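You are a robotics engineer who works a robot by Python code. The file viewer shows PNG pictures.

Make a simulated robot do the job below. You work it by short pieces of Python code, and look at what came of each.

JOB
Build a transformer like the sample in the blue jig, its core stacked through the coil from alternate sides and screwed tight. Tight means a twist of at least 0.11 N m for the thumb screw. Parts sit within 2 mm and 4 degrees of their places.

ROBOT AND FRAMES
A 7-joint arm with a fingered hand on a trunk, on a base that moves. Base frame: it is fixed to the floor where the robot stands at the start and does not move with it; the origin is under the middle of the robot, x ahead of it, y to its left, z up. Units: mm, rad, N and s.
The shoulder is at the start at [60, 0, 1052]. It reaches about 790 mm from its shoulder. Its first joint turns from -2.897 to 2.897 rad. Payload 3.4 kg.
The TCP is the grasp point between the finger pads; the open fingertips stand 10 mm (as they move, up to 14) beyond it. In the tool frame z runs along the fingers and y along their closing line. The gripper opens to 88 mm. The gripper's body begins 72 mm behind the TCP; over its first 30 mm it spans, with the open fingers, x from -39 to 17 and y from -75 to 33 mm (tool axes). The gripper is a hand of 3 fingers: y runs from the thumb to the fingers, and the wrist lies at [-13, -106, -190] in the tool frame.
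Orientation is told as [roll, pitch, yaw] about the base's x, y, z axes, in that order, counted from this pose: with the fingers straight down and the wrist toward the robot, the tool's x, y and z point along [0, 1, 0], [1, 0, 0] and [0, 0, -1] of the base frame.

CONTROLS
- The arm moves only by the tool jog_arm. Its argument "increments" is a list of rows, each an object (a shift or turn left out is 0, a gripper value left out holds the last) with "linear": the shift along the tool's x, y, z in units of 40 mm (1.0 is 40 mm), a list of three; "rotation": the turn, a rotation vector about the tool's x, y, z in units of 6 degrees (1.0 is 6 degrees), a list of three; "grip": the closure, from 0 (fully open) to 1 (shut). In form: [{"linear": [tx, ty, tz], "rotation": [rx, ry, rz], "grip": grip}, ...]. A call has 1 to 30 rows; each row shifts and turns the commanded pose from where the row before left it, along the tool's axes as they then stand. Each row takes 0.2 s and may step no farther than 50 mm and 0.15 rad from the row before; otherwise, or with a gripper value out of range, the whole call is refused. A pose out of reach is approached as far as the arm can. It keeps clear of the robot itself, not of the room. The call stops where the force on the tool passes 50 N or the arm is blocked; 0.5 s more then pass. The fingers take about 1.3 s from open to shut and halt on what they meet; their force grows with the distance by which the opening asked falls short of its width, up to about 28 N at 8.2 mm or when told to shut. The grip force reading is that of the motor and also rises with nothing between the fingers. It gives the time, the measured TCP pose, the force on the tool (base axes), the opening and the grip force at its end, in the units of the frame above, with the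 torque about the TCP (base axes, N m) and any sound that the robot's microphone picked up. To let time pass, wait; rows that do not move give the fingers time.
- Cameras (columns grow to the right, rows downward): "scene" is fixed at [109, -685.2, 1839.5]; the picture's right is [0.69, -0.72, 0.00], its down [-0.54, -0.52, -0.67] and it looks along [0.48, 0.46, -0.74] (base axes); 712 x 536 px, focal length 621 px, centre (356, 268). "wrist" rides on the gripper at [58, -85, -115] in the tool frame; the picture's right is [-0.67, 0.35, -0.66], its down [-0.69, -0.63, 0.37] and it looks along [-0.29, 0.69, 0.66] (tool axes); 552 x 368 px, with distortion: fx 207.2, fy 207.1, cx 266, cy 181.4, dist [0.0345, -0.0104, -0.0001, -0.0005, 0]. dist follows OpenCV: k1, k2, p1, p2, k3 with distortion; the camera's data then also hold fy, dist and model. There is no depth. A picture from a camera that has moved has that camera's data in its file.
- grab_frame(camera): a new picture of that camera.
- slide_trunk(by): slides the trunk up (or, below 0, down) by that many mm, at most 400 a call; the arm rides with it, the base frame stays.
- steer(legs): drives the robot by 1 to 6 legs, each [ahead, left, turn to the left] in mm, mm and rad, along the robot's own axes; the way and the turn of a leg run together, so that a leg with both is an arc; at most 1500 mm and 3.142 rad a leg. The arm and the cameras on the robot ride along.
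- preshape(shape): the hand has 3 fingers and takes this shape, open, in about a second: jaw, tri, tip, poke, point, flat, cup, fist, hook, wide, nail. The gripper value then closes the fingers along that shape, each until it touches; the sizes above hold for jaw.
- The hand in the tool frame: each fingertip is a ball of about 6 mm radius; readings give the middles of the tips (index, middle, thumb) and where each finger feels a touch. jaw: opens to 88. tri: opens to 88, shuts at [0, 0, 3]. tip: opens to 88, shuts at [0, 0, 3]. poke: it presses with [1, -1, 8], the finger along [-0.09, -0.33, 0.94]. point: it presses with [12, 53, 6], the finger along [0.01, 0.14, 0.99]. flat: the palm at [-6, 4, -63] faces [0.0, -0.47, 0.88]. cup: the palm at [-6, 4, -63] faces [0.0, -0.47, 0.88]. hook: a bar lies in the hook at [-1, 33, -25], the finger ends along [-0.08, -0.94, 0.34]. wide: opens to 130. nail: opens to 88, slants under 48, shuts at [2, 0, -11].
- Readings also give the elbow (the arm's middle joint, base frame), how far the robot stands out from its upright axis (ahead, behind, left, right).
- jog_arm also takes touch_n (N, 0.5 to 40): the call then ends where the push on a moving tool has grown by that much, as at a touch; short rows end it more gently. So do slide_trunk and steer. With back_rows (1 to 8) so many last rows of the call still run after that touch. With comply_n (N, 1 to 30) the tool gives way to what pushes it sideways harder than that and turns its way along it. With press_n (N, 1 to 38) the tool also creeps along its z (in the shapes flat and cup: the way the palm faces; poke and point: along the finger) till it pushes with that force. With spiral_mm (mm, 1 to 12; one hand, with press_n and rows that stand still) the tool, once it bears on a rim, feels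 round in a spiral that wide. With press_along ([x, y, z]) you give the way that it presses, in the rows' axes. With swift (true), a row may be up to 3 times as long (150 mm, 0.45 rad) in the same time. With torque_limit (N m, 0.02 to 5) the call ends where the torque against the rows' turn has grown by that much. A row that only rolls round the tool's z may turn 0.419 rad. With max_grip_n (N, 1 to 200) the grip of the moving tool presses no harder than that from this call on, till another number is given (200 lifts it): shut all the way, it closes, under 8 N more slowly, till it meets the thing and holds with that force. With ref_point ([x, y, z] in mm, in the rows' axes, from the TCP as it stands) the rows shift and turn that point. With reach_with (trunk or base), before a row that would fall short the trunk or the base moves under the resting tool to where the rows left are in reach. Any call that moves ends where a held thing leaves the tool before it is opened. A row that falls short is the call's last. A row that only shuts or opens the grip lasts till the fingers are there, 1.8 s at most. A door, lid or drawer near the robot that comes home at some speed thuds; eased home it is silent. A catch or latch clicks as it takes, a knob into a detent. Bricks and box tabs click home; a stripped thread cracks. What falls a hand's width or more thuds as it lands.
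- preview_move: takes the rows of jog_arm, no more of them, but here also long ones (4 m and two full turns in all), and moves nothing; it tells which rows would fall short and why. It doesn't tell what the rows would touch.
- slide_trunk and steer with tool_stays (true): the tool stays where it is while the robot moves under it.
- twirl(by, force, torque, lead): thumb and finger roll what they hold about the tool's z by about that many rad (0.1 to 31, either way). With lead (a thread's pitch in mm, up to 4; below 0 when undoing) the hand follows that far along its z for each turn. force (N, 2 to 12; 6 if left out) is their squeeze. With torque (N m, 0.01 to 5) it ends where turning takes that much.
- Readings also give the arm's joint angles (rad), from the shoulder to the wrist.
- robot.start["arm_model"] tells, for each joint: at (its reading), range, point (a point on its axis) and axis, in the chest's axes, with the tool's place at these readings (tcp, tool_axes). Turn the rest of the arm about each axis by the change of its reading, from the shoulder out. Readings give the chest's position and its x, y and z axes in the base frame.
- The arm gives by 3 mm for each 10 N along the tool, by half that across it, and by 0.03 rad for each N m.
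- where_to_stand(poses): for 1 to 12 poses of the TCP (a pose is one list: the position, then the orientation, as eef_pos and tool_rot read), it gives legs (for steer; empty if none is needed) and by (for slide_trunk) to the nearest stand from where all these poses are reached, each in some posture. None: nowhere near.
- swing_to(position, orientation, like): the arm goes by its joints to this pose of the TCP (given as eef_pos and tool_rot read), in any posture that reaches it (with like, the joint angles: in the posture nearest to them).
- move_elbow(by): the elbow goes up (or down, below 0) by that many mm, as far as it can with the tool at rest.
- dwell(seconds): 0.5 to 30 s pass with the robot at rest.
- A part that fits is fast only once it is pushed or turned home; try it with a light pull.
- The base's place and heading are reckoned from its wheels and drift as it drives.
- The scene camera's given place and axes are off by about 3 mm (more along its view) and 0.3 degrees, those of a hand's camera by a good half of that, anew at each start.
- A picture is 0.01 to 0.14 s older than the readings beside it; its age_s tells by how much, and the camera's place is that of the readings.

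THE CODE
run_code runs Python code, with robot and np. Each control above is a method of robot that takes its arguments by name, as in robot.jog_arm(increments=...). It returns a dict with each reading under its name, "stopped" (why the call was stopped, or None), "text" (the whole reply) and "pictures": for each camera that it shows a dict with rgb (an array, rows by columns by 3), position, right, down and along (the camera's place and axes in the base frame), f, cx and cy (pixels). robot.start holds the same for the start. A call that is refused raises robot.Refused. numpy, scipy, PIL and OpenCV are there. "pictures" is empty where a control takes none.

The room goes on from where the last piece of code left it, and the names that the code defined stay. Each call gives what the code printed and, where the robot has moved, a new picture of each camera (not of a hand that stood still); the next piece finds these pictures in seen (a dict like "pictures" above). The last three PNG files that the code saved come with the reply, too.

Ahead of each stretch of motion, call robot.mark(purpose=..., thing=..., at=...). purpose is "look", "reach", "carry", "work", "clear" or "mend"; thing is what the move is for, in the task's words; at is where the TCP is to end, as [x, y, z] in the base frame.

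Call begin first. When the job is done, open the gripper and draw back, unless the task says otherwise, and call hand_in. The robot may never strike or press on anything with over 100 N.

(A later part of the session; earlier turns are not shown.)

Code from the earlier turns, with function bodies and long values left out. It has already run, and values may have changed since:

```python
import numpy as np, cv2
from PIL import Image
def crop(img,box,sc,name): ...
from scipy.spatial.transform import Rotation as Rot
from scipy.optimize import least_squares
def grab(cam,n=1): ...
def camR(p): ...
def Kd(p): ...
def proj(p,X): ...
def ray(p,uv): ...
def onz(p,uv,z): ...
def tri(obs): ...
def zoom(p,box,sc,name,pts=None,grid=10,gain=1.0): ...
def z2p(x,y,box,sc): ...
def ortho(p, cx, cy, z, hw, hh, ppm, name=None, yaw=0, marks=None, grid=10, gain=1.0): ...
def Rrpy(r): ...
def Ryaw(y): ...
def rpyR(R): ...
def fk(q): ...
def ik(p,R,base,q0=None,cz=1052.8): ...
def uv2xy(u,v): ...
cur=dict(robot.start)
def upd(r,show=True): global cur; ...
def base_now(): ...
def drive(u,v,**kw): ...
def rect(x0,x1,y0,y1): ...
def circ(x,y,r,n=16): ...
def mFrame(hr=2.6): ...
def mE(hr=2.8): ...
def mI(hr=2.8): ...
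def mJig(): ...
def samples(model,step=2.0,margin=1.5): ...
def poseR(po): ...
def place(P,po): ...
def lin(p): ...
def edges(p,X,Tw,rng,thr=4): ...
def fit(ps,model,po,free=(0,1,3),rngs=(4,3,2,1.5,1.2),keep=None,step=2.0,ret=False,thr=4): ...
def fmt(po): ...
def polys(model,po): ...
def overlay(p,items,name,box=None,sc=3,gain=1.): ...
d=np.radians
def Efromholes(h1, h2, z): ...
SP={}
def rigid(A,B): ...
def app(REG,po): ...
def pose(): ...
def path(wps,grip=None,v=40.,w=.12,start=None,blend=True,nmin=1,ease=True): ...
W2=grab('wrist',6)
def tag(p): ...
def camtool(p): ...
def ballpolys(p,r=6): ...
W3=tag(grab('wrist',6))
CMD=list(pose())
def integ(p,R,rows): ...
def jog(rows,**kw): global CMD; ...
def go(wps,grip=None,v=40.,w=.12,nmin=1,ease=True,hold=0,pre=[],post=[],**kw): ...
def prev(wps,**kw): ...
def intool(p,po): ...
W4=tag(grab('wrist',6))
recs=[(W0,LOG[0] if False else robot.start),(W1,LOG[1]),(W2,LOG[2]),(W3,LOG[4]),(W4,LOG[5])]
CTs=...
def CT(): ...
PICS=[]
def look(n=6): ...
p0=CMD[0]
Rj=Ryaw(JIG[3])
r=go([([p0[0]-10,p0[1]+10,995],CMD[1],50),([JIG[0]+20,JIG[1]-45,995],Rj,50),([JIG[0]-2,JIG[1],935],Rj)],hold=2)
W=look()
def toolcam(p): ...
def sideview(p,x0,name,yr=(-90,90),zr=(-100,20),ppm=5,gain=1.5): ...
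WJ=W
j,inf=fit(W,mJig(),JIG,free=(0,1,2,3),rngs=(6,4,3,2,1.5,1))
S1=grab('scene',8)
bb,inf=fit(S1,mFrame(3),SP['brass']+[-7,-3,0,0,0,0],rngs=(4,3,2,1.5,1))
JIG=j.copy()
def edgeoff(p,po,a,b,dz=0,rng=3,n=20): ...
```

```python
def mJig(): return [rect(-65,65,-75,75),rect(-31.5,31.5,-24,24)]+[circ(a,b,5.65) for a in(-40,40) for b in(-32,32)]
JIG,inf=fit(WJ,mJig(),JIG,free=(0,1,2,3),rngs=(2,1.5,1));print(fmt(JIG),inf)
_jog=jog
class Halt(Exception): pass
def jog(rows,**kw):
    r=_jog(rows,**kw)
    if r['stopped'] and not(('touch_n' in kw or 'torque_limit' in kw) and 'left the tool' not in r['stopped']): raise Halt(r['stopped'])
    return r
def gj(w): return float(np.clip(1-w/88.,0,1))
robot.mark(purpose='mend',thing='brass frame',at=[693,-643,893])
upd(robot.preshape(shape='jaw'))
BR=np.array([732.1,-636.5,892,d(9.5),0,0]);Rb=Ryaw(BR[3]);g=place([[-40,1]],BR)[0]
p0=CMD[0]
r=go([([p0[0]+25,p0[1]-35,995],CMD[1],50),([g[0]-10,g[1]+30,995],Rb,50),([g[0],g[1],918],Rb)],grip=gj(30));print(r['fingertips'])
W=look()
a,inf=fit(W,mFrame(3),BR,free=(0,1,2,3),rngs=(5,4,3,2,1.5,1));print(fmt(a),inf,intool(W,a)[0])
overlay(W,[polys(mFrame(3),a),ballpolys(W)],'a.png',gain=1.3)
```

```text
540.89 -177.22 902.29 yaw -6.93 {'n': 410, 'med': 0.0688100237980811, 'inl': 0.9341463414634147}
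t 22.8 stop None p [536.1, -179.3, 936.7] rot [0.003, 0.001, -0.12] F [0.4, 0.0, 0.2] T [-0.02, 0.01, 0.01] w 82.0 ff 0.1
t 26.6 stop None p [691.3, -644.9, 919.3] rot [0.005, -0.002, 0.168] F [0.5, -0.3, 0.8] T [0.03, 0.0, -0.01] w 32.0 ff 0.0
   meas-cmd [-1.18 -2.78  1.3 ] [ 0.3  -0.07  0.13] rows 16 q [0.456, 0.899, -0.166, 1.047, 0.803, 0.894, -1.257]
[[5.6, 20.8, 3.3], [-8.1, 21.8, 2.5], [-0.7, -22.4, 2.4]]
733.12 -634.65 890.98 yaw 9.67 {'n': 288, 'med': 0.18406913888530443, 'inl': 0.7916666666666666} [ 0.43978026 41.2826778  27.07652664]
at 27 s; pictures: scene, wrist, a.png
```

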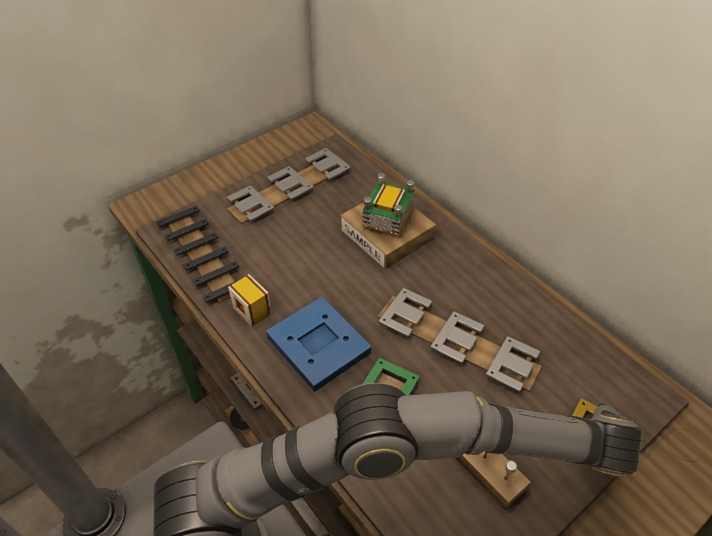

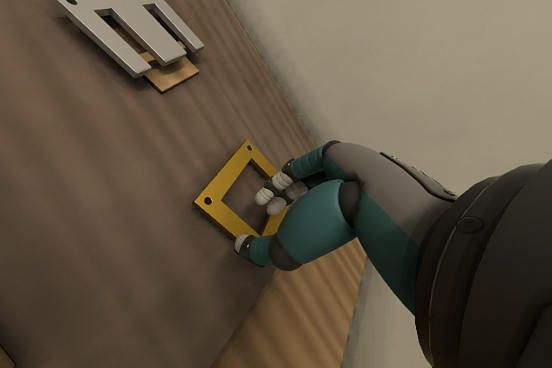

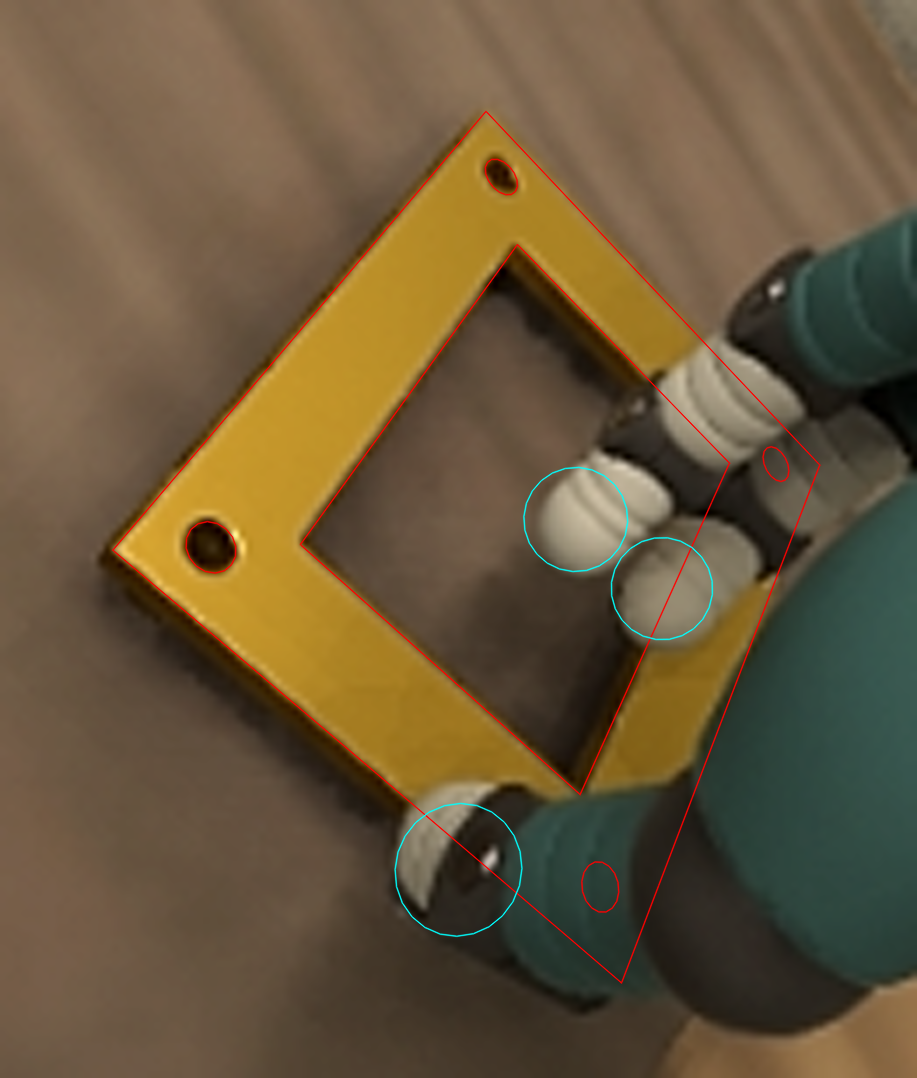

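```python
def rel(dx,dy,dz,yaw=0):
    return (CMD[0]+CMD[1]@np.array([dx,dy,dz],float),Rot.from_euler('z',yaw).as_matrix()@CMD[1])
c,Rr=intool(W,a)
r=go([rel(c[0]+1,c[1]-40,c[2]-0.9)],v=12)
W=look();a,inf=fit(W,mFrame(3),a,free=(0,1,2,3),rngs=(3,2,1.5,1));c,Rr=intool(W,a);print(fmt(a),inf,c,r['fingertips'])
if abs(c[2]-.9)<.9 and abs(c[1]-40)<2.5:
    r=jog([{'grip':gj(7)},{},{}],max_grip_n=200);print(r['fingertips'],r.get('touch'))
    W=look();a,inf=fit(W,mFrame(3),a,free=(0,1,2,3,4,5),rngs=(3,2,1.5,1));c,Rr=intool(W,a);print(fmt(a),inf,c)
overlay(W,[polys(mFrame(3),a),ballpolys(W)],'a.png',gain=1.3)
```

```text
t 28.5 stop None p [692.4, -641.8, 892.8] rot [0.003, -0.002, 0.168] F [0.1, 0.2, 0.2] T [-0.01, -0.01, 0.02] w 32.0 ff 0.2
   meas-cmd [-1.11 -1.32  0.98] [ 0.19 -0.08  0.13] rows 4 q [0.463, 0.932, -0.143, 1.073, 0.82, 0.838, -1.297]
733.14 -635.49 890.95 yaw 9.71 {'n': 240, 'med': 0.17821546461128704, 'inl': 0.8583333333333333} [-1.64949573 39.90261838  0.94866274] [[5.6, 20.8, 3.3], [-8.1, 21.8, 2.5], [-0.7, -22.4, 2.4]]
t 30.3 stop None p [692.4, -640.4, 893.6] rot [0.003, -0.002, 0.168] F [-0.4, 1.0, -0.3] T [0.02, -0.02, 0.08] w 13.7 ff 22.7
   meas-cmd [-1.11  0.08  1.78] [ 0.19 -0.08  0.13] rows 3 q [0.463, 0.932, -0.141, 1.075, 0.82, 0.838, -1.299]
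[[1.9, 10.9, 1.6], [-7.7, 12.9, 2.9], [-1.0, -11.7, 1.0]] [[2.5, 8.2, 1.8], [-9.0, 9.0, 3.1], [-0.3, -8.3, 0.4]]
734.04 -633.21 891.09 yaw 13.69 tilt -0.21 -0.20 {'n': 233, 'med': 0.14739739566531812, 'inl': 0.8283261802575107} [ 0.41978433 41.16963181  0.82209364]
at 30 s; pictures: scene, wrist, a.png
```

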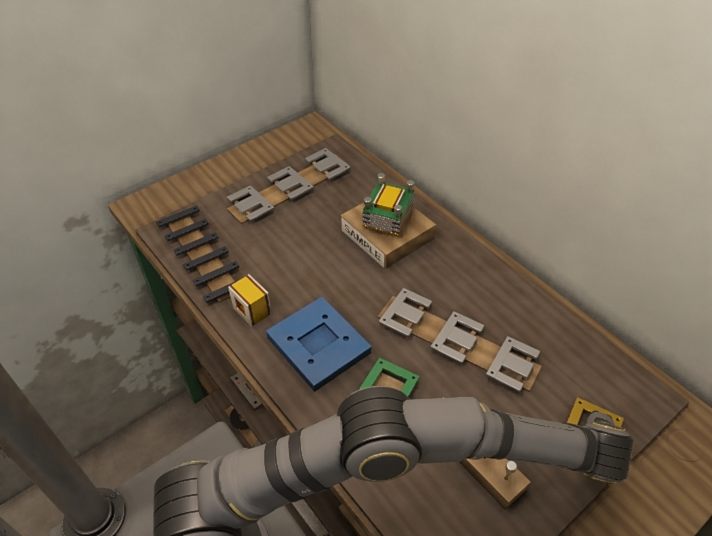

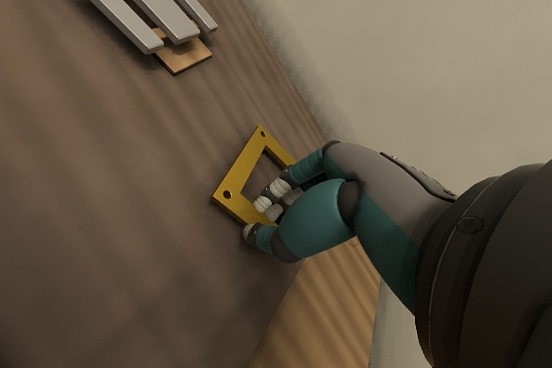

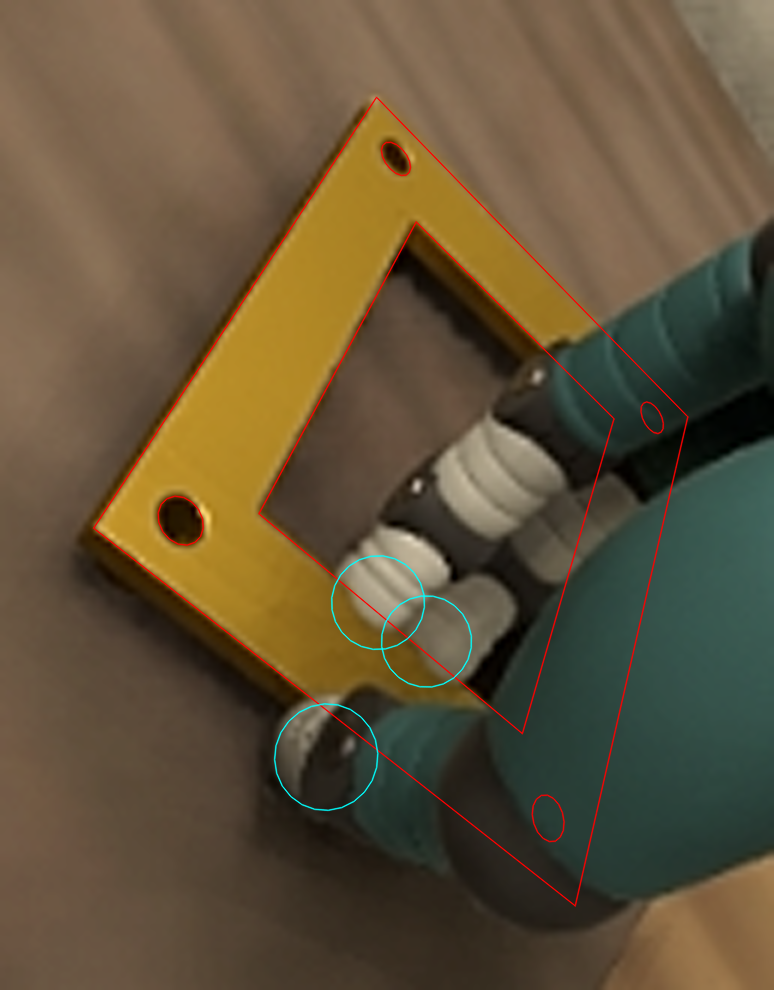

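```python
robot.mark(purpose='carry',thing='brass frame',at=[500,-172,905])
r=go([rel(0,0,-12)],v=5,hold=2);print(r['fingertips'],r.get('touch'))
W=look();a,inf=fit(W,mFrame(3),a+[0,0,11,0,0,0],free=(0,1,2,3,4,5),rngs=(6,4,3,2,1.5,1));c,Rr=intool(W,a);print(fmt(a),inf,c)
overlay(W,[polys(mFrame(3),a),ballpolys(W)],'a.png',gain=1.3)
```

```text
t 31.8 stop None p [692.3, -640.7, 903.6] rot [0.005, 0.0, 0.168] F [-0.2, -0.3, -1.6] T [0.01, 0.04, -0.04] w 13.6 ff 22.6
   meas-cmd [-1.21 -0.22 -0.22] [0.28 0.05 0.13] rows 6 q [0.436, 0.922, -0.192, 1.061, 0.843, 0.874, -1.286]
[[5.2, 12.0, 2.7], [-7.7, 12.9, 2.9], [2.6, -10.4, 1.0]] [[4.9, 9.1, 3.3], [-7.9, 9.4, 2.2], [2.1, -6.8, 1.9]]
737.93 -636.10 896.43 yaw 8.43 tilt -4.08 -0.40 {'n': 197, 'med': 0.24832535026813762, 'inl': 0.7106598984771574} [-3.12700536 44.53436909  7.35659961]
at 32 s; pictures: scene, wrist, a.png
```

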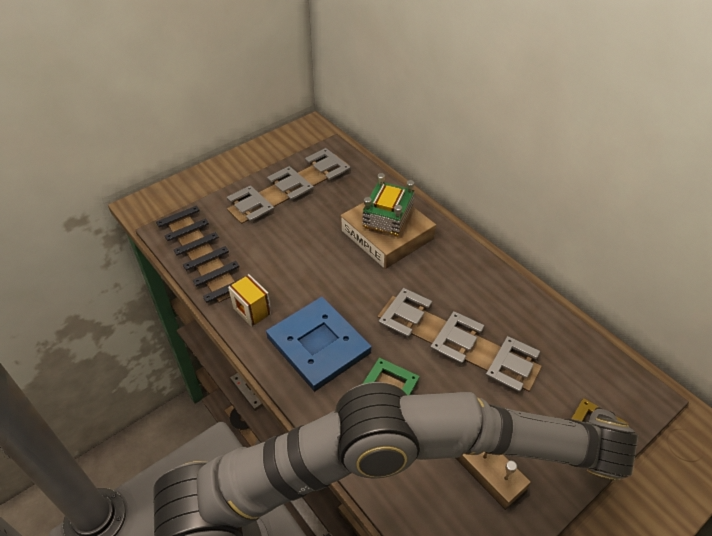

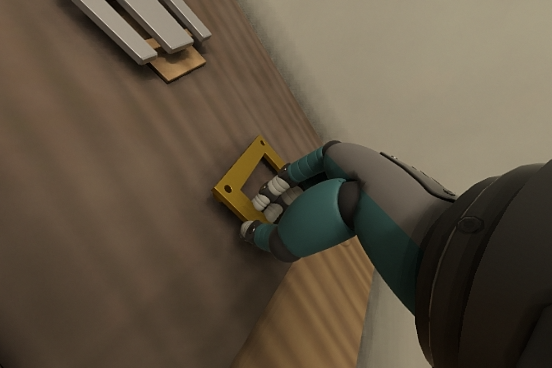

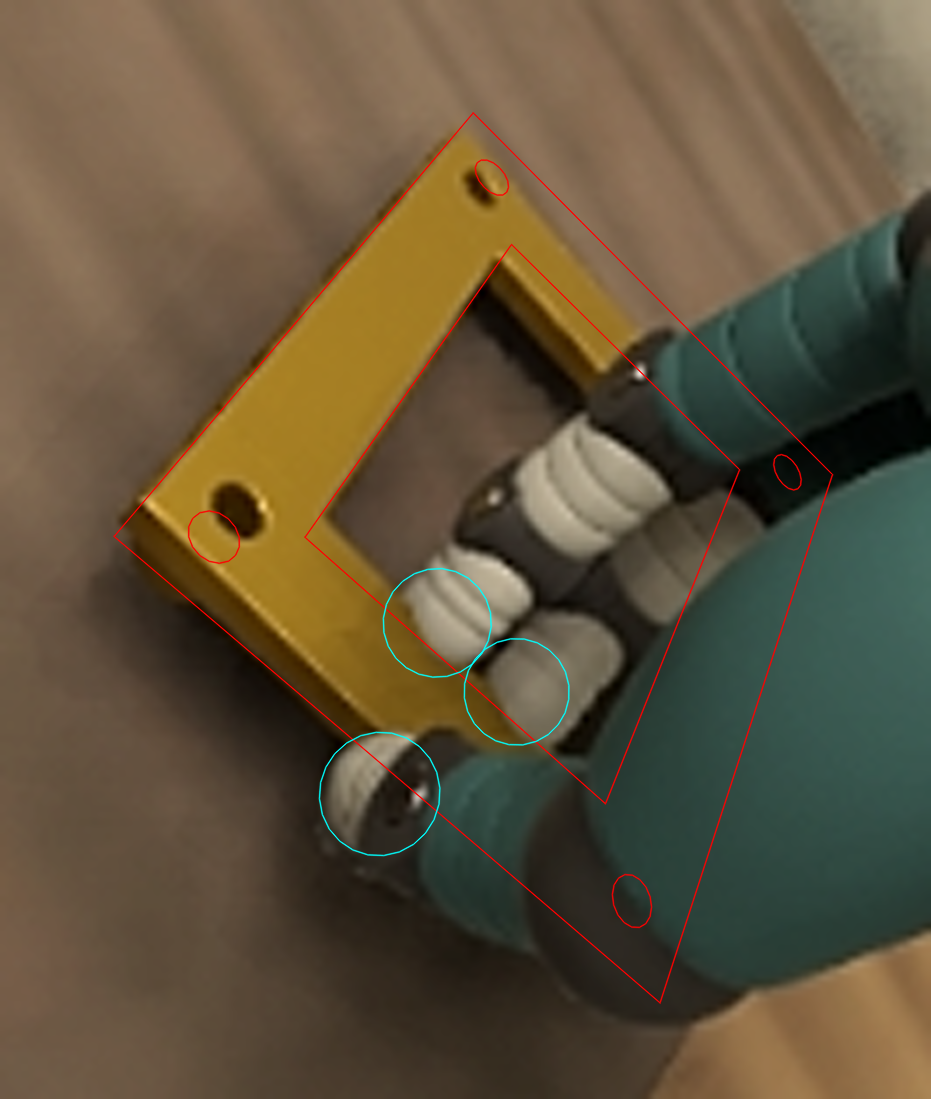

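```python
def handmask(p):
    q=toolcam(p);H,Wd=p['rgb'].shape[:2];m=np.zeros((H,Wd),np.uint8);ti,tm,tt=p['tips']
    def cap(a,b,ra,rb):
        for t in np.linspace(0,1,14):
            c=np.array(a)*(1-t)+np.array(b)*t;r_=ra*(1-t)+rb*t;v=c-q['position'];v/=np.linalg.norm(v);e1=np.cross(v,[0,1,0]);e1/=np.linalg.norm(e1);e2=np.cross(v,e1)
            an=np.arange(16)*np.pi/8;uv=proj(q,c+r_*(np.cos(an)[:,None]*e1+np.sin(an)[:,None]*e2));cv2.fillConvexPoly(m,np.round(uv).astype(np.int32),1)
    k=np.clip((-tt[1]-12)/42,0,1.3)
    ip=np.array([0,-22-29*k,-15-6*k]);mcp=np.array([0,-24-15*k,-42])
    cap(tt,ip,9,11);cap(ip,mcp,11,13);cap(mcp,[0,-15,-68],15,25)
    for t,x in((ti,10),(tm,-10)):
        k=np.clip((t[1]-12)/42,0,1.3);pip=np.array([x,40+14*k,-30-2*k])
        cap(t,pip,8.5,11);cap(pip,[x,36,-62],11,13)
    cap([0,-30,-95],[0,36,-62],28,20)
    m[:,400:]=1
    p['mask']=m>0;return p
_look=look
def look(n=6): return handmask(_look(n))
handmask(W)
im=W['rgb'].copy();im[W['mask']]=im[W['mask']]//2+np.array([100,0,0],np.uint8);zoom(im,(170,100,420,330),4,'b.png')
handmask(W3);im=W3['rgb'].copy();im[W3['mask']]=im[W3['mask']]//2+np.array([100,0,0],np.uint8);zoom(im,(170,100,420,330),4,'c.png')
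def po_from(c,R):
    yaw=np.arctan2(R[1,0],R[0,0])
    for _ in range(3):
        e=Rot.from_matrix(R@Rot.from_euler('z',-yaw).as_matrix()).as_euler('xyz');yaw+=e[2]
    return np.r_[c,yaw,e[0],e[1]]
def rotabout(po,pt,rv):
    Q=Rot.from_rotvec(rv).as_matrix();return po_from(pt+Q@(po[:3]-pt),Q@poseR(po))
def multifit(p,model,starts,**kw):
    out=[fit(p,model,s_,**kw) for s_ in starts];out.sort(key=lambda o:-o[1]['inl']*o[1]['n']);return out[0]
base=np.array([734.04,-633.21,903.1,d(13.7),0,0])
a,inf=multifit(W,mFrame(3),[rotabout(rotabout(base,W['tp'],W['tR'][:,0]*d(t)),W['tp'],np.array([0,0,d(y)])) for t in(0,4,8,12) for y in(0,-4)],free=(0,1,2,3,4,5),rngs=(4,3,2,1.5,1))
c,Rr=intool(W,a);print(fmt(a),inf,c)
overlay(W,[polys(mFrame(3),a),ballpolys(W)],'a.png',gain=1.3)
```

```text
738.28 -635.99 894.03 yaw 7.46 tilt 0.22 6.05 {'n': 154, 'med': 0.0802182287212008, 'inl': 0.9935064935064936} [-3.08679269 44.8982944   9.7492561 ]
at 32 s; pictures: b.png, c.png, a.png
```

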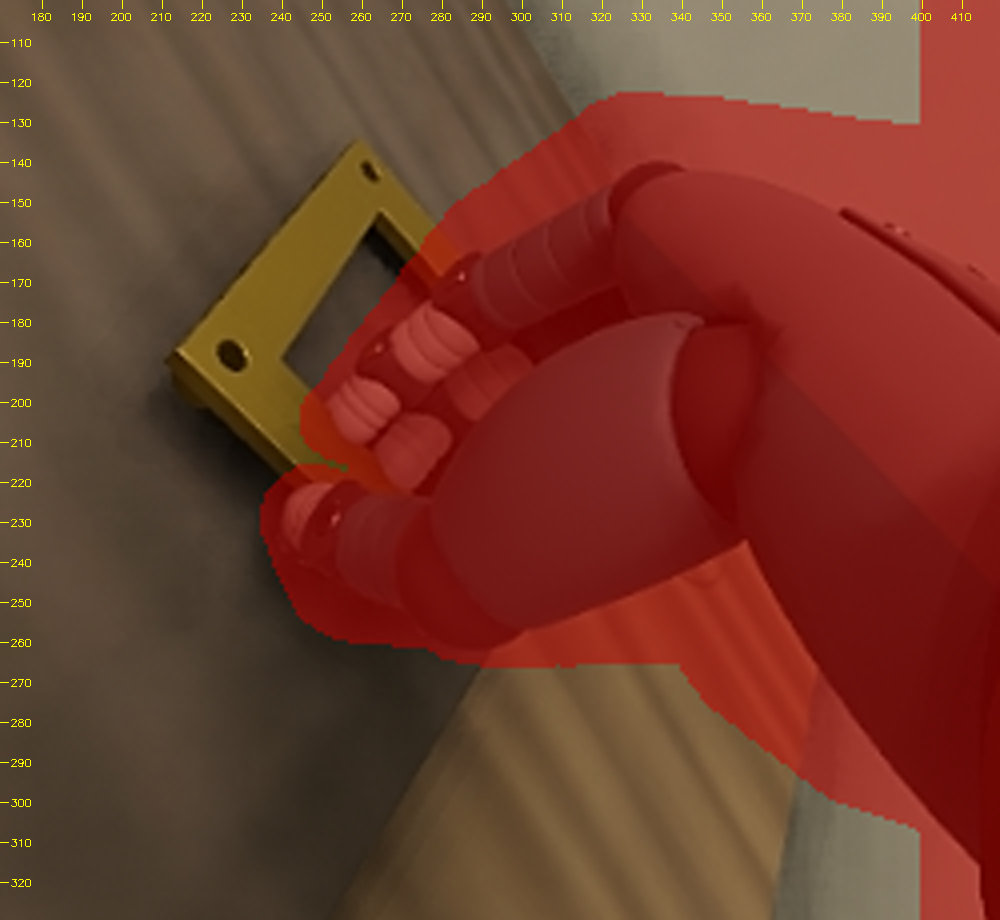

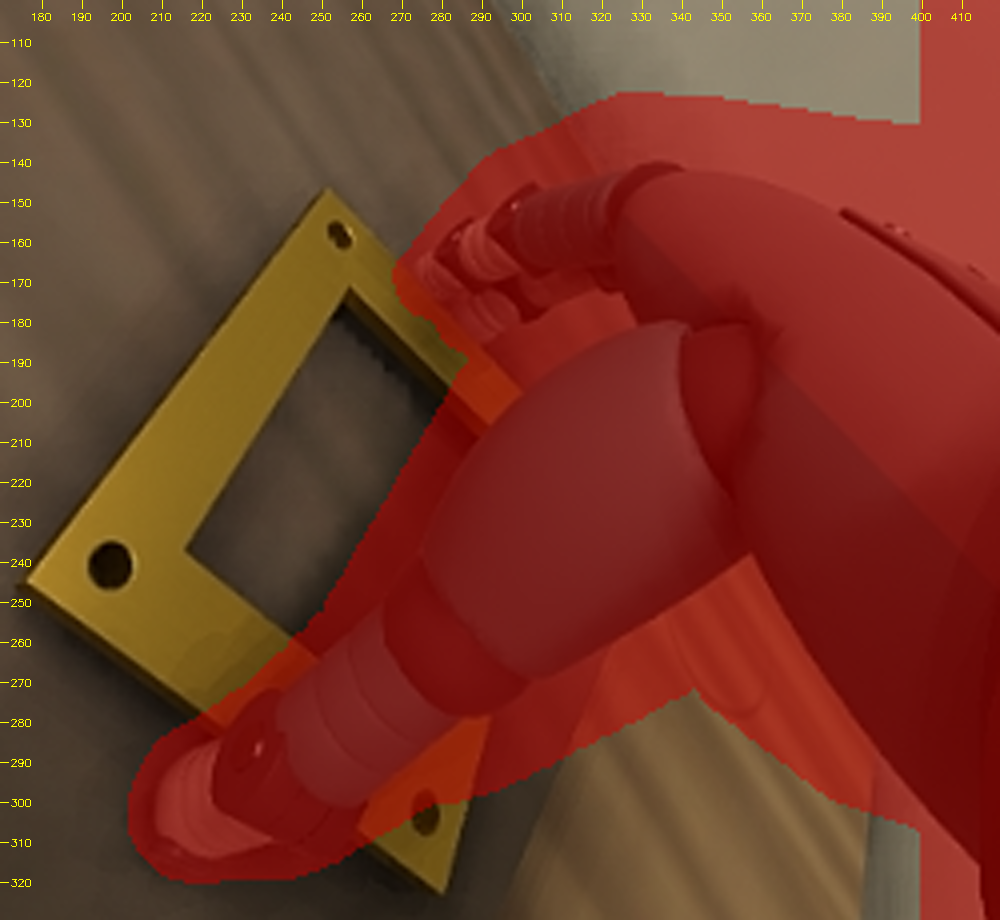

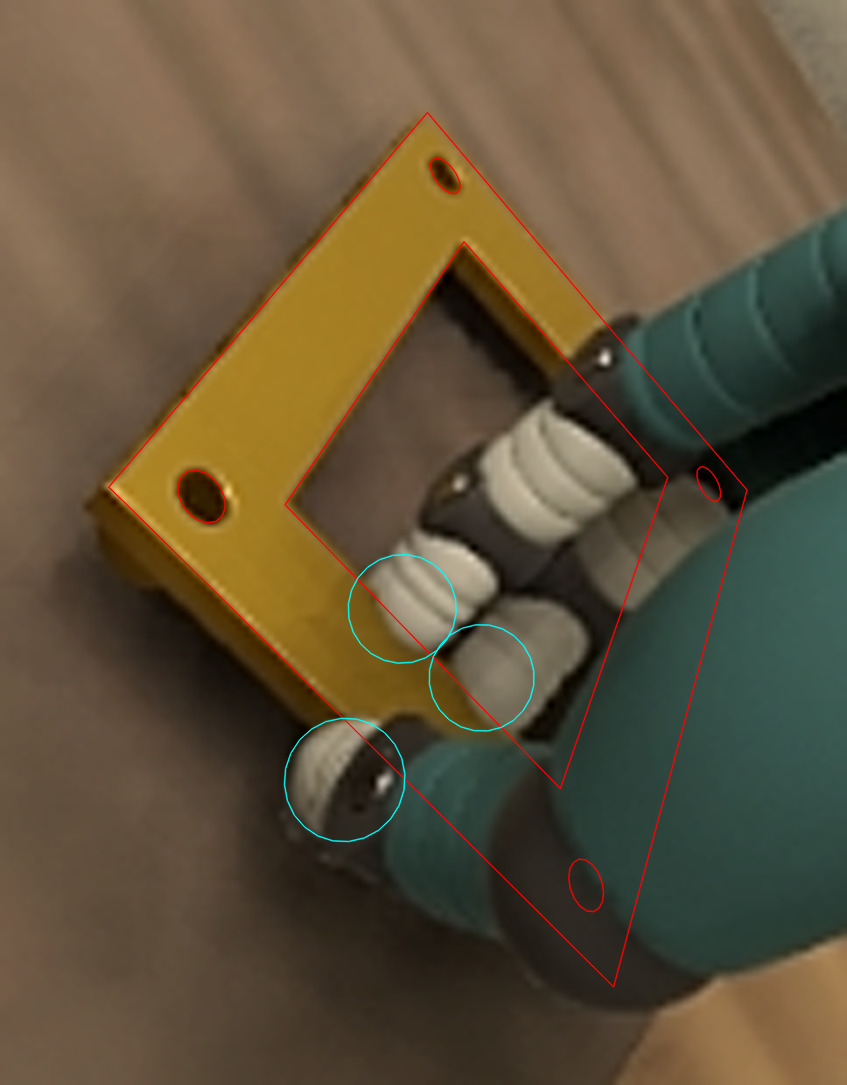

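```python
e0=np.array([749.5,-473.5,898.5,d(12.05),0,0])
for p in PICS[-4:]:
    e,inf=fit(p,mE(3),e0,free=(0,1,2,3),rngs=(4,3,2,1.5,1));print(fmt(e),inf,(p['est']-p['tp']).round(2))
for nm,a_,b_,dz in [('near top',(-48,38),(-48,12),0),('near bottom',(-48,38),(-48,12),-4),('far inner top',(32,22),(32,5),0),('far inner bottom',(32,22),(32,5),-4)]:
    print(nm,edgeoff(W,a,a_,b_,dz,rng=1.5))
zoom(W,(200,125,310,245),9,'a.png',gain=1.8)
zoom(PICS[-2],(200,115,310,245),8,'b.png',gain=1.8)
S2=grab('scene',6);zoom(S2,(545,380,645,480),9,'c.png',gain=1.3)
r=upd(robot.dwell(seconds=1.0));print(r['fingertips'],r.get('touch'))
W=look();a2,inf=fit(W,mFrame(3),a,free=(0,1,2,3,4,5),rngs=(3,2,1.5,1));print(fmt(a2),inf,intool(W,a2)[0])
```

```text
749.91 -471.81 898.82 yaw 12.07 {'n': 199, 'med': 0.09301580115257391, 'inl': 0.9899497487437185} [-1.13 -1.8   1.74]
749.79 -472.85 898.61 yaw 12.06 {'n': 111, 'med': 0.09212902037064993, 'inl': 0.9459459459459459} [-0.85 -1.18  1.33]
749.77 -473.67 899.12 yaw 12.06 {'n': 114, 'med': 0.10731792765844475, 'inl': 0.8859649122807017} [-0.95 -0.2   1.51]
749.90 -472.17 900.09 yaw 12.10 {'n': 142, 'med': 0.10159190913598767, 'inl': 0.9507042253521126} [-0.95 -0.95  0.46]
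near top (np.float64(0.02), np.float64(-0.02))
near bottom (np.float64(0.73), np.float64(-0.85))
far inner top (np.float64(0.22), np.float64(-0.13))
far inner bottom (np.float64(0.93), np.float64(-0.6))
t 32.8 stop None p [692.4, -640.6, 903.6] rot [0.005, 0.0, 0.168] F [0.0, 0.1, -1.1] T [0.03, 0.08, 0.01] w 13.7 ff 22.6
[[5.2, 12.0, 2.7], [-7.7, 12.9, 2.9], [1.4, -10.4, 1.0]] [[4.1, 8.8, 3.5], [-7.8, 8.4, 2.4], [0.6, -7.0, 0.6]]
738.16 -635.99 894.40 yaw 8.00 tilt 0.13 6.12 {'n': 154, 'med': 0.08239809239863222, 'inl': 0.9545454545454546} [-3.06706154 44.77503468  9.3902111 ]
at 33 s; pictures: scene, wrist, a.png, b.png, c.png
```

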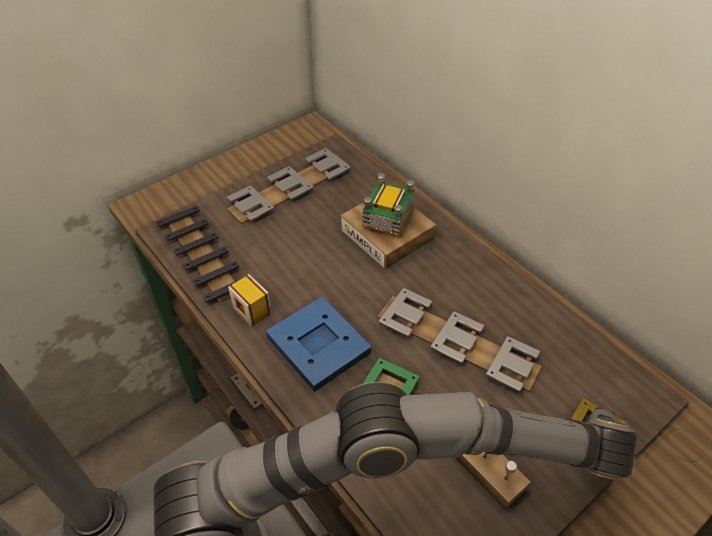

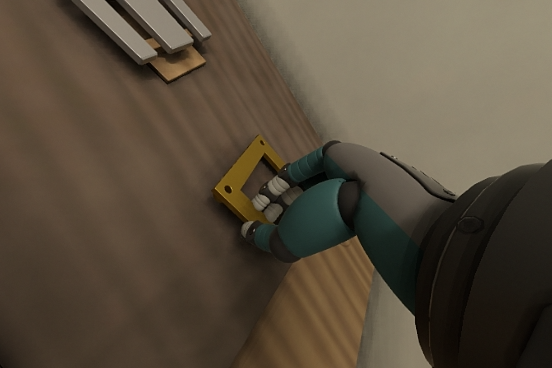

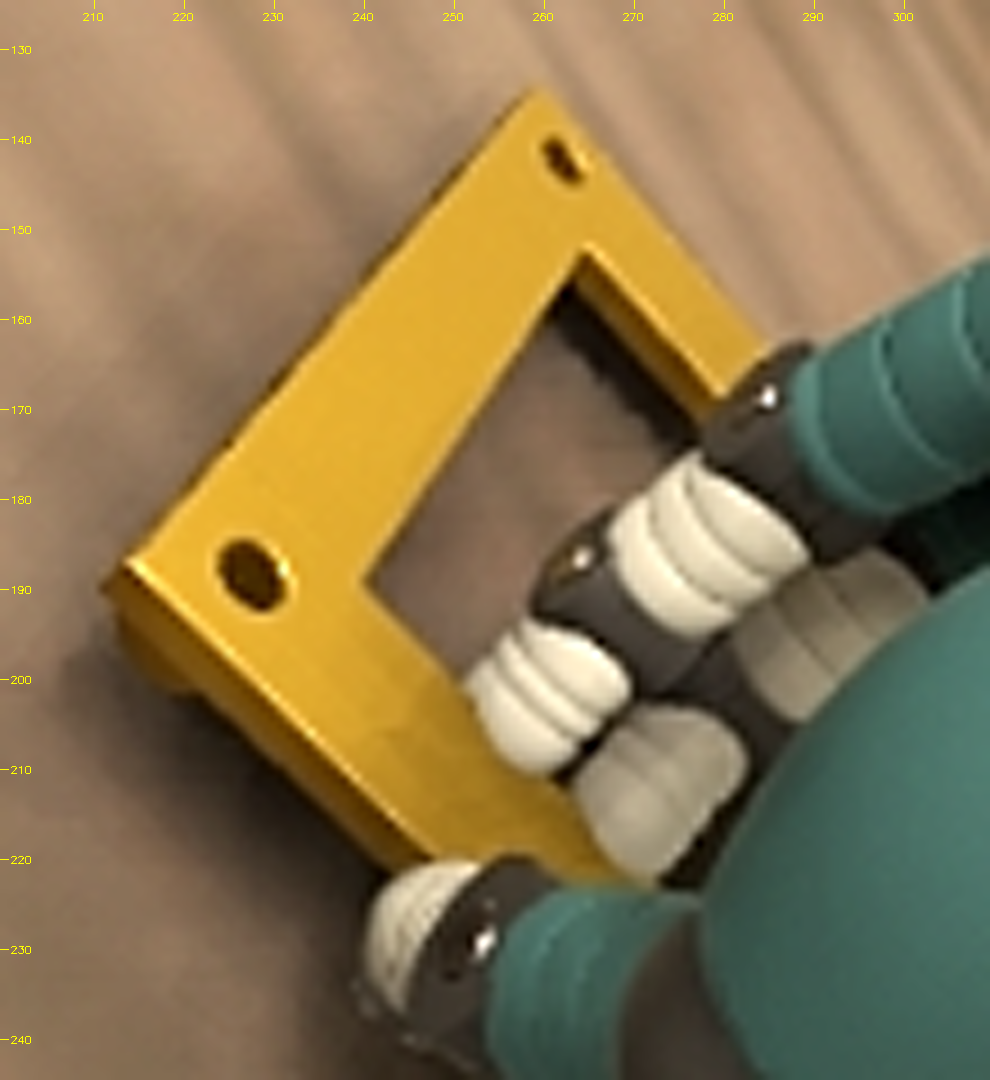

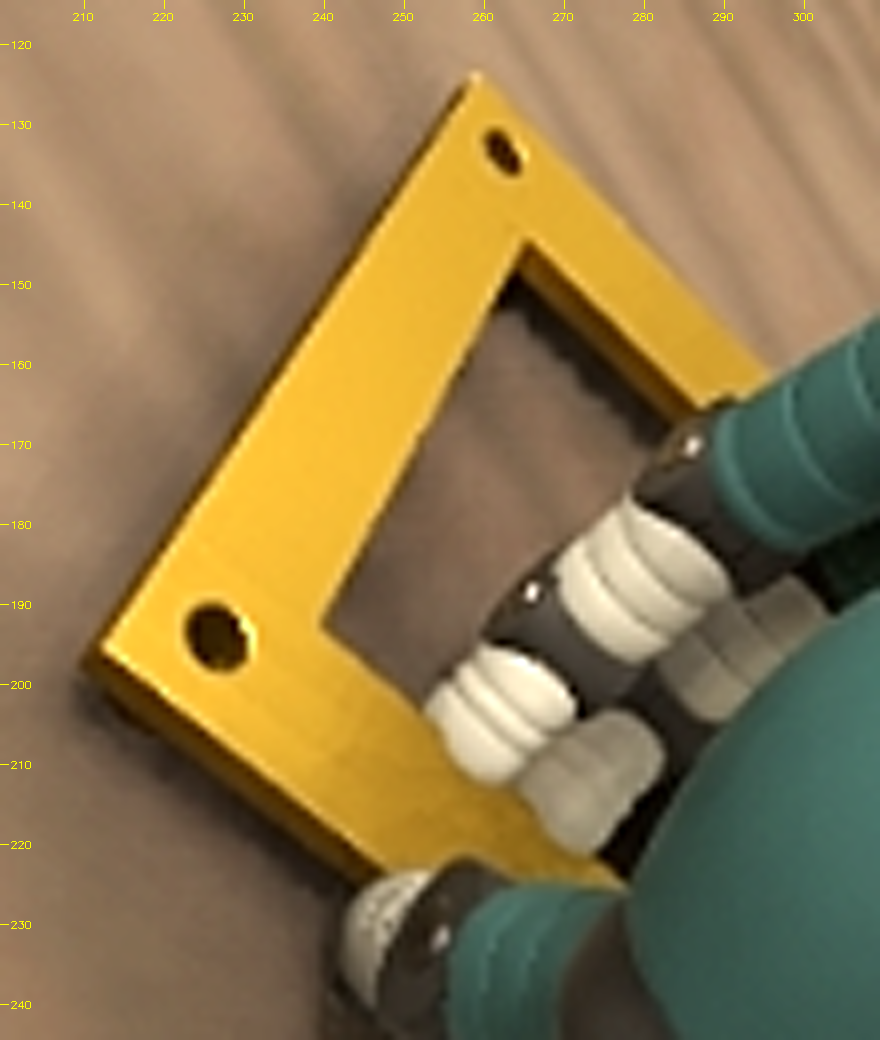

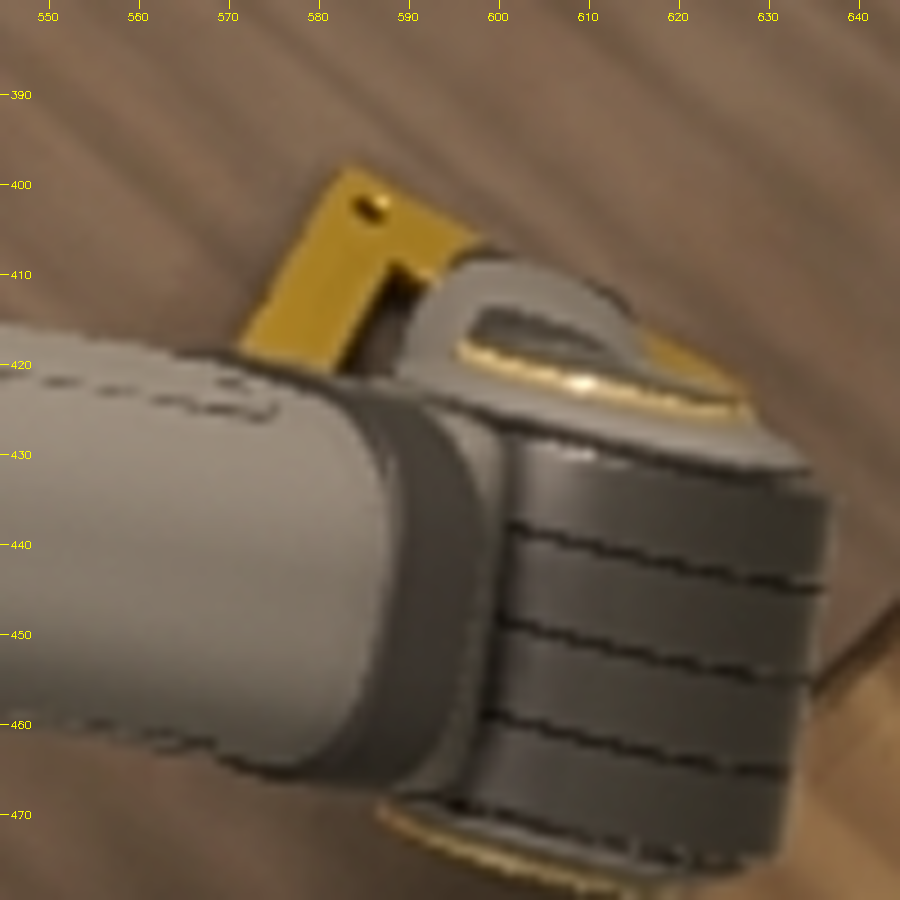

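```python
def fit(ps,model,po,free=(0,1,3),rngs=(4,3,2,1.5,1.2),keep=None,step=2.0,ret=False,thr=4,prior=None,S=None):
    if isinstance(ps,dict): ps=[ps]
    P,Tn,ID=samples(model,step) if S is None else S;po=np.array(list(po)+[0,0][:6-len(po)],float);free=list(free)
    if keep is not None:
        m=keep(P,ID);P,Tn,ID=P[m],Tn[m],ID[m]
    for rng in rngs:
        X=place(P,po);Tw=Tn@poseR(po).T;obs=[edges(p,X,Tw,rng,thr) for p in ps];fs=max(.2,rng*.2)
        def f0(x):
            q=po.copy();q[free]=x;X=place(P,q)
            return np.concatenate([(((proj(p,X)-e)*n).sum(1))[ok] for p,(e,n,ok,w) in zip(ps,obs)]),q
        def f(x):
            r_,q=f0(x);r_=np.sign(r_)*fs*np.sqrt(np.log1p((r_/fs)**2))
            return r_ if prior is None else np.r_[r_,prior(q)]
        r=least_squares(f,po[free],x_scale=[1 if k<3 else .02 for k in free]);po[free]=r.x
    res=f0(r.x)[0]
    info=dict(n=len(res),med=round(float(np.median(abs(res))),3),inl=round(float(np.mean(abs(res)<.5)),2))
    if ret: info.update(obs=obs,P=P,ID=ID,Tn=Tn)
    return po,info
def rimprior(p,y0=1.0,wt=3): return lambda q:[wt*((p['tR'].T@(place([[-40,0]],q)[0]-p['tp']))[1]-y0)]
a3,inf=fit(W,mFrame(3),a2,free=(0,1,2,3,4,5),rngs=(2,2,1.5,1),prior=rimprior(W));print(fmt(a3),inf,intool(W,a3)[0])
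overlay(W,[polys(mFrame(3),a3)],'a.png',gain=1.4)
def toolfor(hand,po):
    """tool pose that puts the held part (c,Rr in the tool) at pose po"""
    c,Rr=hand;R=poseR(po)@Rr.T;return np.array(po[:3])-R@c,R
HB=intool(W,a3)
tp,tR=toolfor(HB,np.r_[JIG[:2],JIG[2]+26,JIG[3],0,d(1)]);print(tp,np.degrees(rpyR(tR)))
wps=[(CMD[0]+[-5,5,90],CMD[1],50),([tp[0]+15,tp[1]-50,995],tR,50),(tp,tR)]
prev(wps)
```

```text
734.00 -635.94 898.64 yaw 7.73 tilt -0.26 7.54 {'n': 154, 'med': 0.166, 'inl': 0.84} [-2.29770963 40.68680347  5.15835226]
[ 500.2508259  -171.2895218   928.80960282] [-0.82370583 -6.45998423 -4.99247117]
every row is in reach
fingertips at the last pose, as now bent (base frame): [[510.0, -169.0, 929.0], [509.0, -182.0, 929.0], [487.0, -172.0, 929.0]]
at 33 s; pictures: scene, wrist, a.png
```

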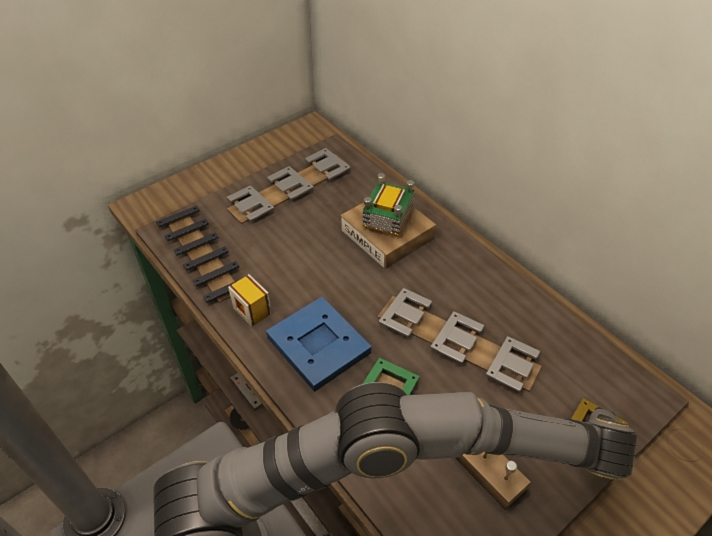

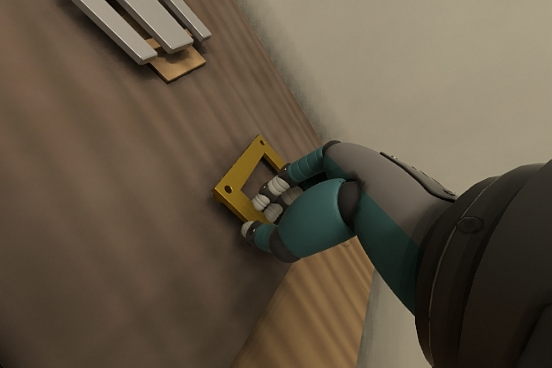

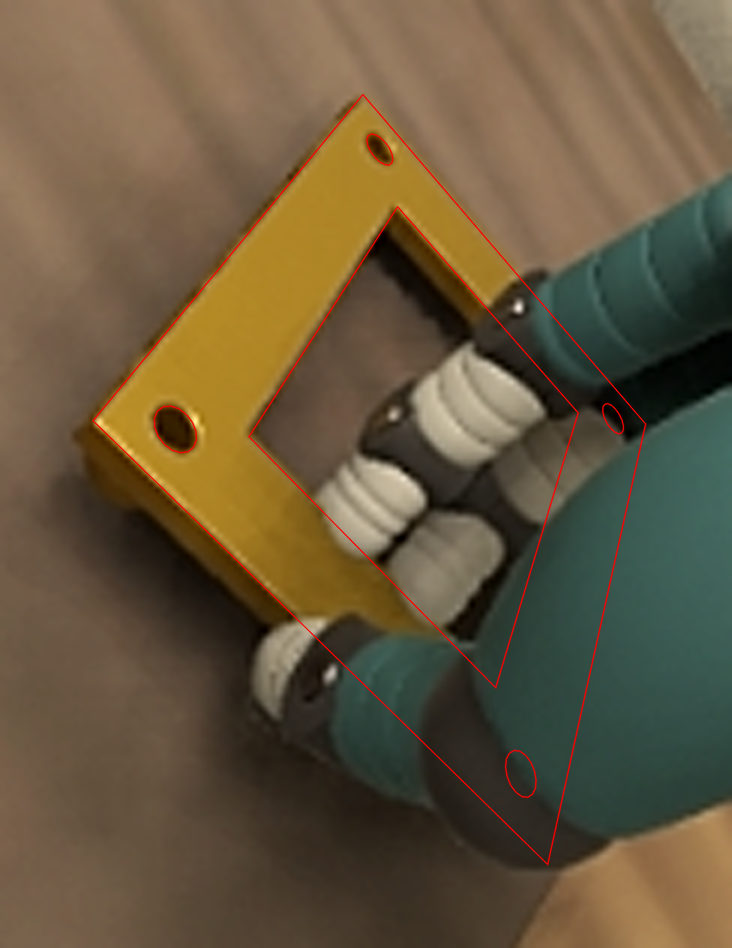

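```python
r=go(wps,v=28,hold=2);print(r['fingertips'],r.get('touch'))
W=look()
def held(p,hand): return po_from(p['tp']+p['tR']@hand[0],p['tR']@hand[1])
h0=held(W,HB)
a,inf=multifit(W,mFrame(3),[rotabout(rotabout(h0,W['tp'],W['tR'][:,0]*d(t)),W['tp'],np.array([0,0,d(y)])) for t in(-2,0,3) for y in(-3,0,3)],free=(0,1,2,3,4,5),rngs=(3,2,1.5,1),prior=rimprior(W));print(fmt(a),inf,intool(W,a)[0])
def occl(p,poly3,grow=2):
    m=np.zeros(p['rgb'].shape[:2],np.uint8)
    for q in poly3:
        q=np.vstack([np.linspace(q[i],q[(i+1)%len(q)],6) for i in range(len(q))]);cv2.fillConvexPoly(m,cv2.convexHull(np.round(proj(p,q)).astype(np.int32)),1)
    m=cv2.dilate(m,np.ones((2*grow+1,2*grow+1),np.uint8));q=dict(p);q['mask']=p['mask']|(m>0);return q
def box3(x0,x1,y0,y1,z0,z1,po): return place(np.vstack([np.c_[rect(x0,x1,y0,y1),np.full(4,z)] for z in(z0,z1)]),po)
j,inf=fit(occl(W,[box3(-48,48,-40,40,-9,0,a)]),mJig(),JIG,free=(0,1,2,3),rngs=(5,4,3,2,1.5,1));print(fmt(j),inf)
overlay(W,[polys(mFrame(3),a),polys(mJig(),j)],'a.png',gain=1.3)
```

```text
t 39.2 stop stopped in row 25: the held thing left the tool; the commanded pose is now the measured one p [496.5, -173.6, 931.7] rot [-0.011, -0.107, -0.08] F [0.3, 0.6, 0.2] T [0.03, 0.01, 0.0] w 7.3 ff 17.6
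   meas-cmd [0. 0. 0.] [0. 0. 0.] rows 25 q [0.611, -0.401, 1.396, 2.457, -0.581, 0.257, 1.351]
Traceback (most recent call last):
  File "code25", line 2, in <module>
    r=go(wps,v=28,hold=2);print(r['fingertips'],r.get('touch'))
  File "code14", line 24, in go
    return jog(pre+path(wps,grip,v,w,start=st,nmin=nmin,ease=ease)+post+[{}]*hold,**kw)
  File "code19", line 8, in jog
    if r['stopped'] and not(('touch_n' in kw or 'torque_limit' in kw) and 'left the tool' not in r['stopped']): raise Halt(r['stopped'])
                                                                                                                ^^^^^^^^^^^^^^^^^^^^^^^^
Halt: stopped in row 25: the held thing left the tool; the commanded pose is now the measured one
at 39 s; pictures: scene, wrist
```

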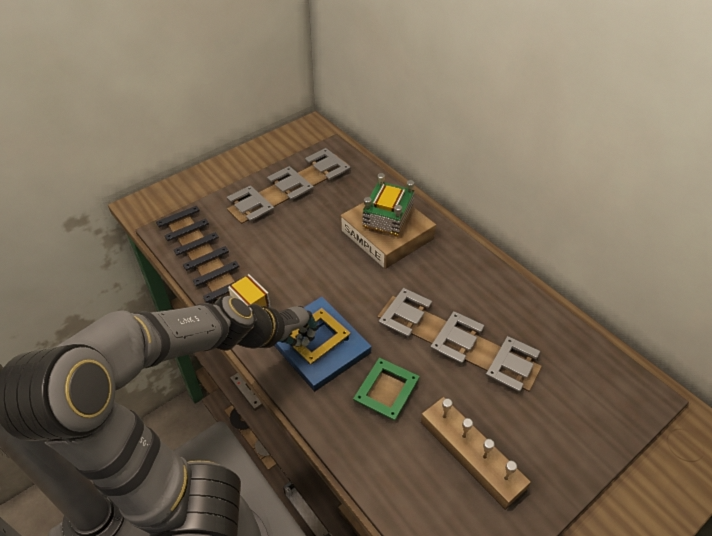

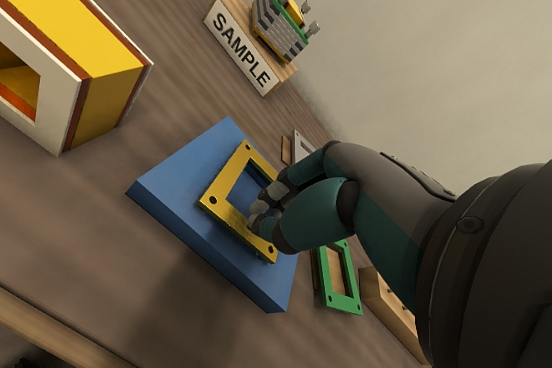

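```python
print(cur['text'])
def held(p,hand): return po_from(p['tp']+p['tR']@hand[0],p['tR']@hand[1])
def occl(p,poly3,grow=2):
    m=np.zeros(p['rgb'].shape[:2],np.uint8)
    for q in poly3:
        cv2.fillConvexPoly(m,cv2.convexHull(np.round(proj(p,q)).astype(np.int32)),1)
    m=cv2.dilate(m,np.ones((2*grow+1,2*grow+1),np.uint8));q=dict(p);q['mask']=p.get('mask',False)|(m>0);return q
def box3(x0,x1,y0,y1,z0,z1,po): return place(np.vstack([np.c_[rect(x0,x1,y0,y1),np.full(4,z)] for z in(z0,z1)]),po)
def relto(a,j):
    v=poseR(j).T@(a[:3]-j[:3]);return 'dx %.2f dy %.2f dz %.2f dyaw %.2f tilt %.2f %.2f'%(*v,np.degrees((a[3]-j[3]+np.pi/2)%np.pi-np.pi/2),*np.degrees(a[4:6]))
W=look()
a,inf=multifit(W,mFrame(3),[JIG+[dx,dy,9,d(y),0,0] for dx in(-4,0,4) for dy in(-4,0,4) for y in(-3,0,3)],free=(0,1,2,3),rngs=(4,3,2,1.5,1));print(fmt(a),inf)
a,inf=fit(W,mFrame(3),a,free=(0,1,2,3,4,5),rngs=(2,1.5,1));print(fmt(a),inf)
j,inf=fit(occl(W,[box3(-48,48,-40,40,-9,0,a)]),mJig(),JIG,free=(0,1,2,3),rngs=(5,4,3,2,1.5,1));print(fmt(j),inf);print(relto(a,j))
overlay(W,[polys(mFrame(3),a),polys(mJig(),j)],'a.png',gain=1.3)
zoom(W,(180,125,300,280),7,'b.png',gain=1.5)
S2=grab('scene',6);zoom(S2,(270,290,380,395),9,'c.png',gain=1.3)
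```

```text
time_s: 39.2
eef_pos: [496.5, -173.6, 931.7]
tool_rot: [-0.011, -0.107, -0.08]
ft_force: [0.3, 0.6, 0.2]
mean force: [0.23, -0.03, -1.14]
wrist_torque: [0.03, 0.01, 0.0]
gripper_width: 7.3
finger_force: 17.6
shape: jaw
fingertips: [[4.4, 6.3, 3.1], [-8.6, 6.6, 1.5], [0.8, -2.0, -0.4]]
joint angles: [0.611, -0.401, 1.396, 2.457, -0.581, 0.257, 1.351]
elbow: [133.1, -248.7, 1296.3]
joints allow a turn about the tool's z of: [0.0, -0.349]
trunk travel left (down, up): [-526.0, 64.0]
robot x, y, heading: [121.3, -335.0, -0.141]
stands out: [390.0, 261.0, 283.0, 269.0]
chest position: [120.5, -334.1, 1053.1]
chest axes: [[0.9908, -0.1351, 0.0004], [0.1351, 0.9908, -0.0005], [-0.0003, 0.0005, 1.0]]
stopped in row 25: the held thing left the tool; the commanded pose is now the measured one
537.86 -176.29 914.72 yaw -2.62 {'n': 175, 'med': 0.13, 'inl': 0.97}
540.71 -176.99 911.78 yaw -2.42 tilt 0.33 -1.26 {'n': 177, 'med': 0.095, 'inl': 0.98}
538.55 -178.67 904.51 yaw -7.01 {'n': 176, 'med': 0.065, 'inl': 1.0}
dx 1.94 dy 1.93 dz 7.27 dyaw 4.59 tilt 0.33 -1.26
at 39 s; pictures: a.png, b.png, c.png
```

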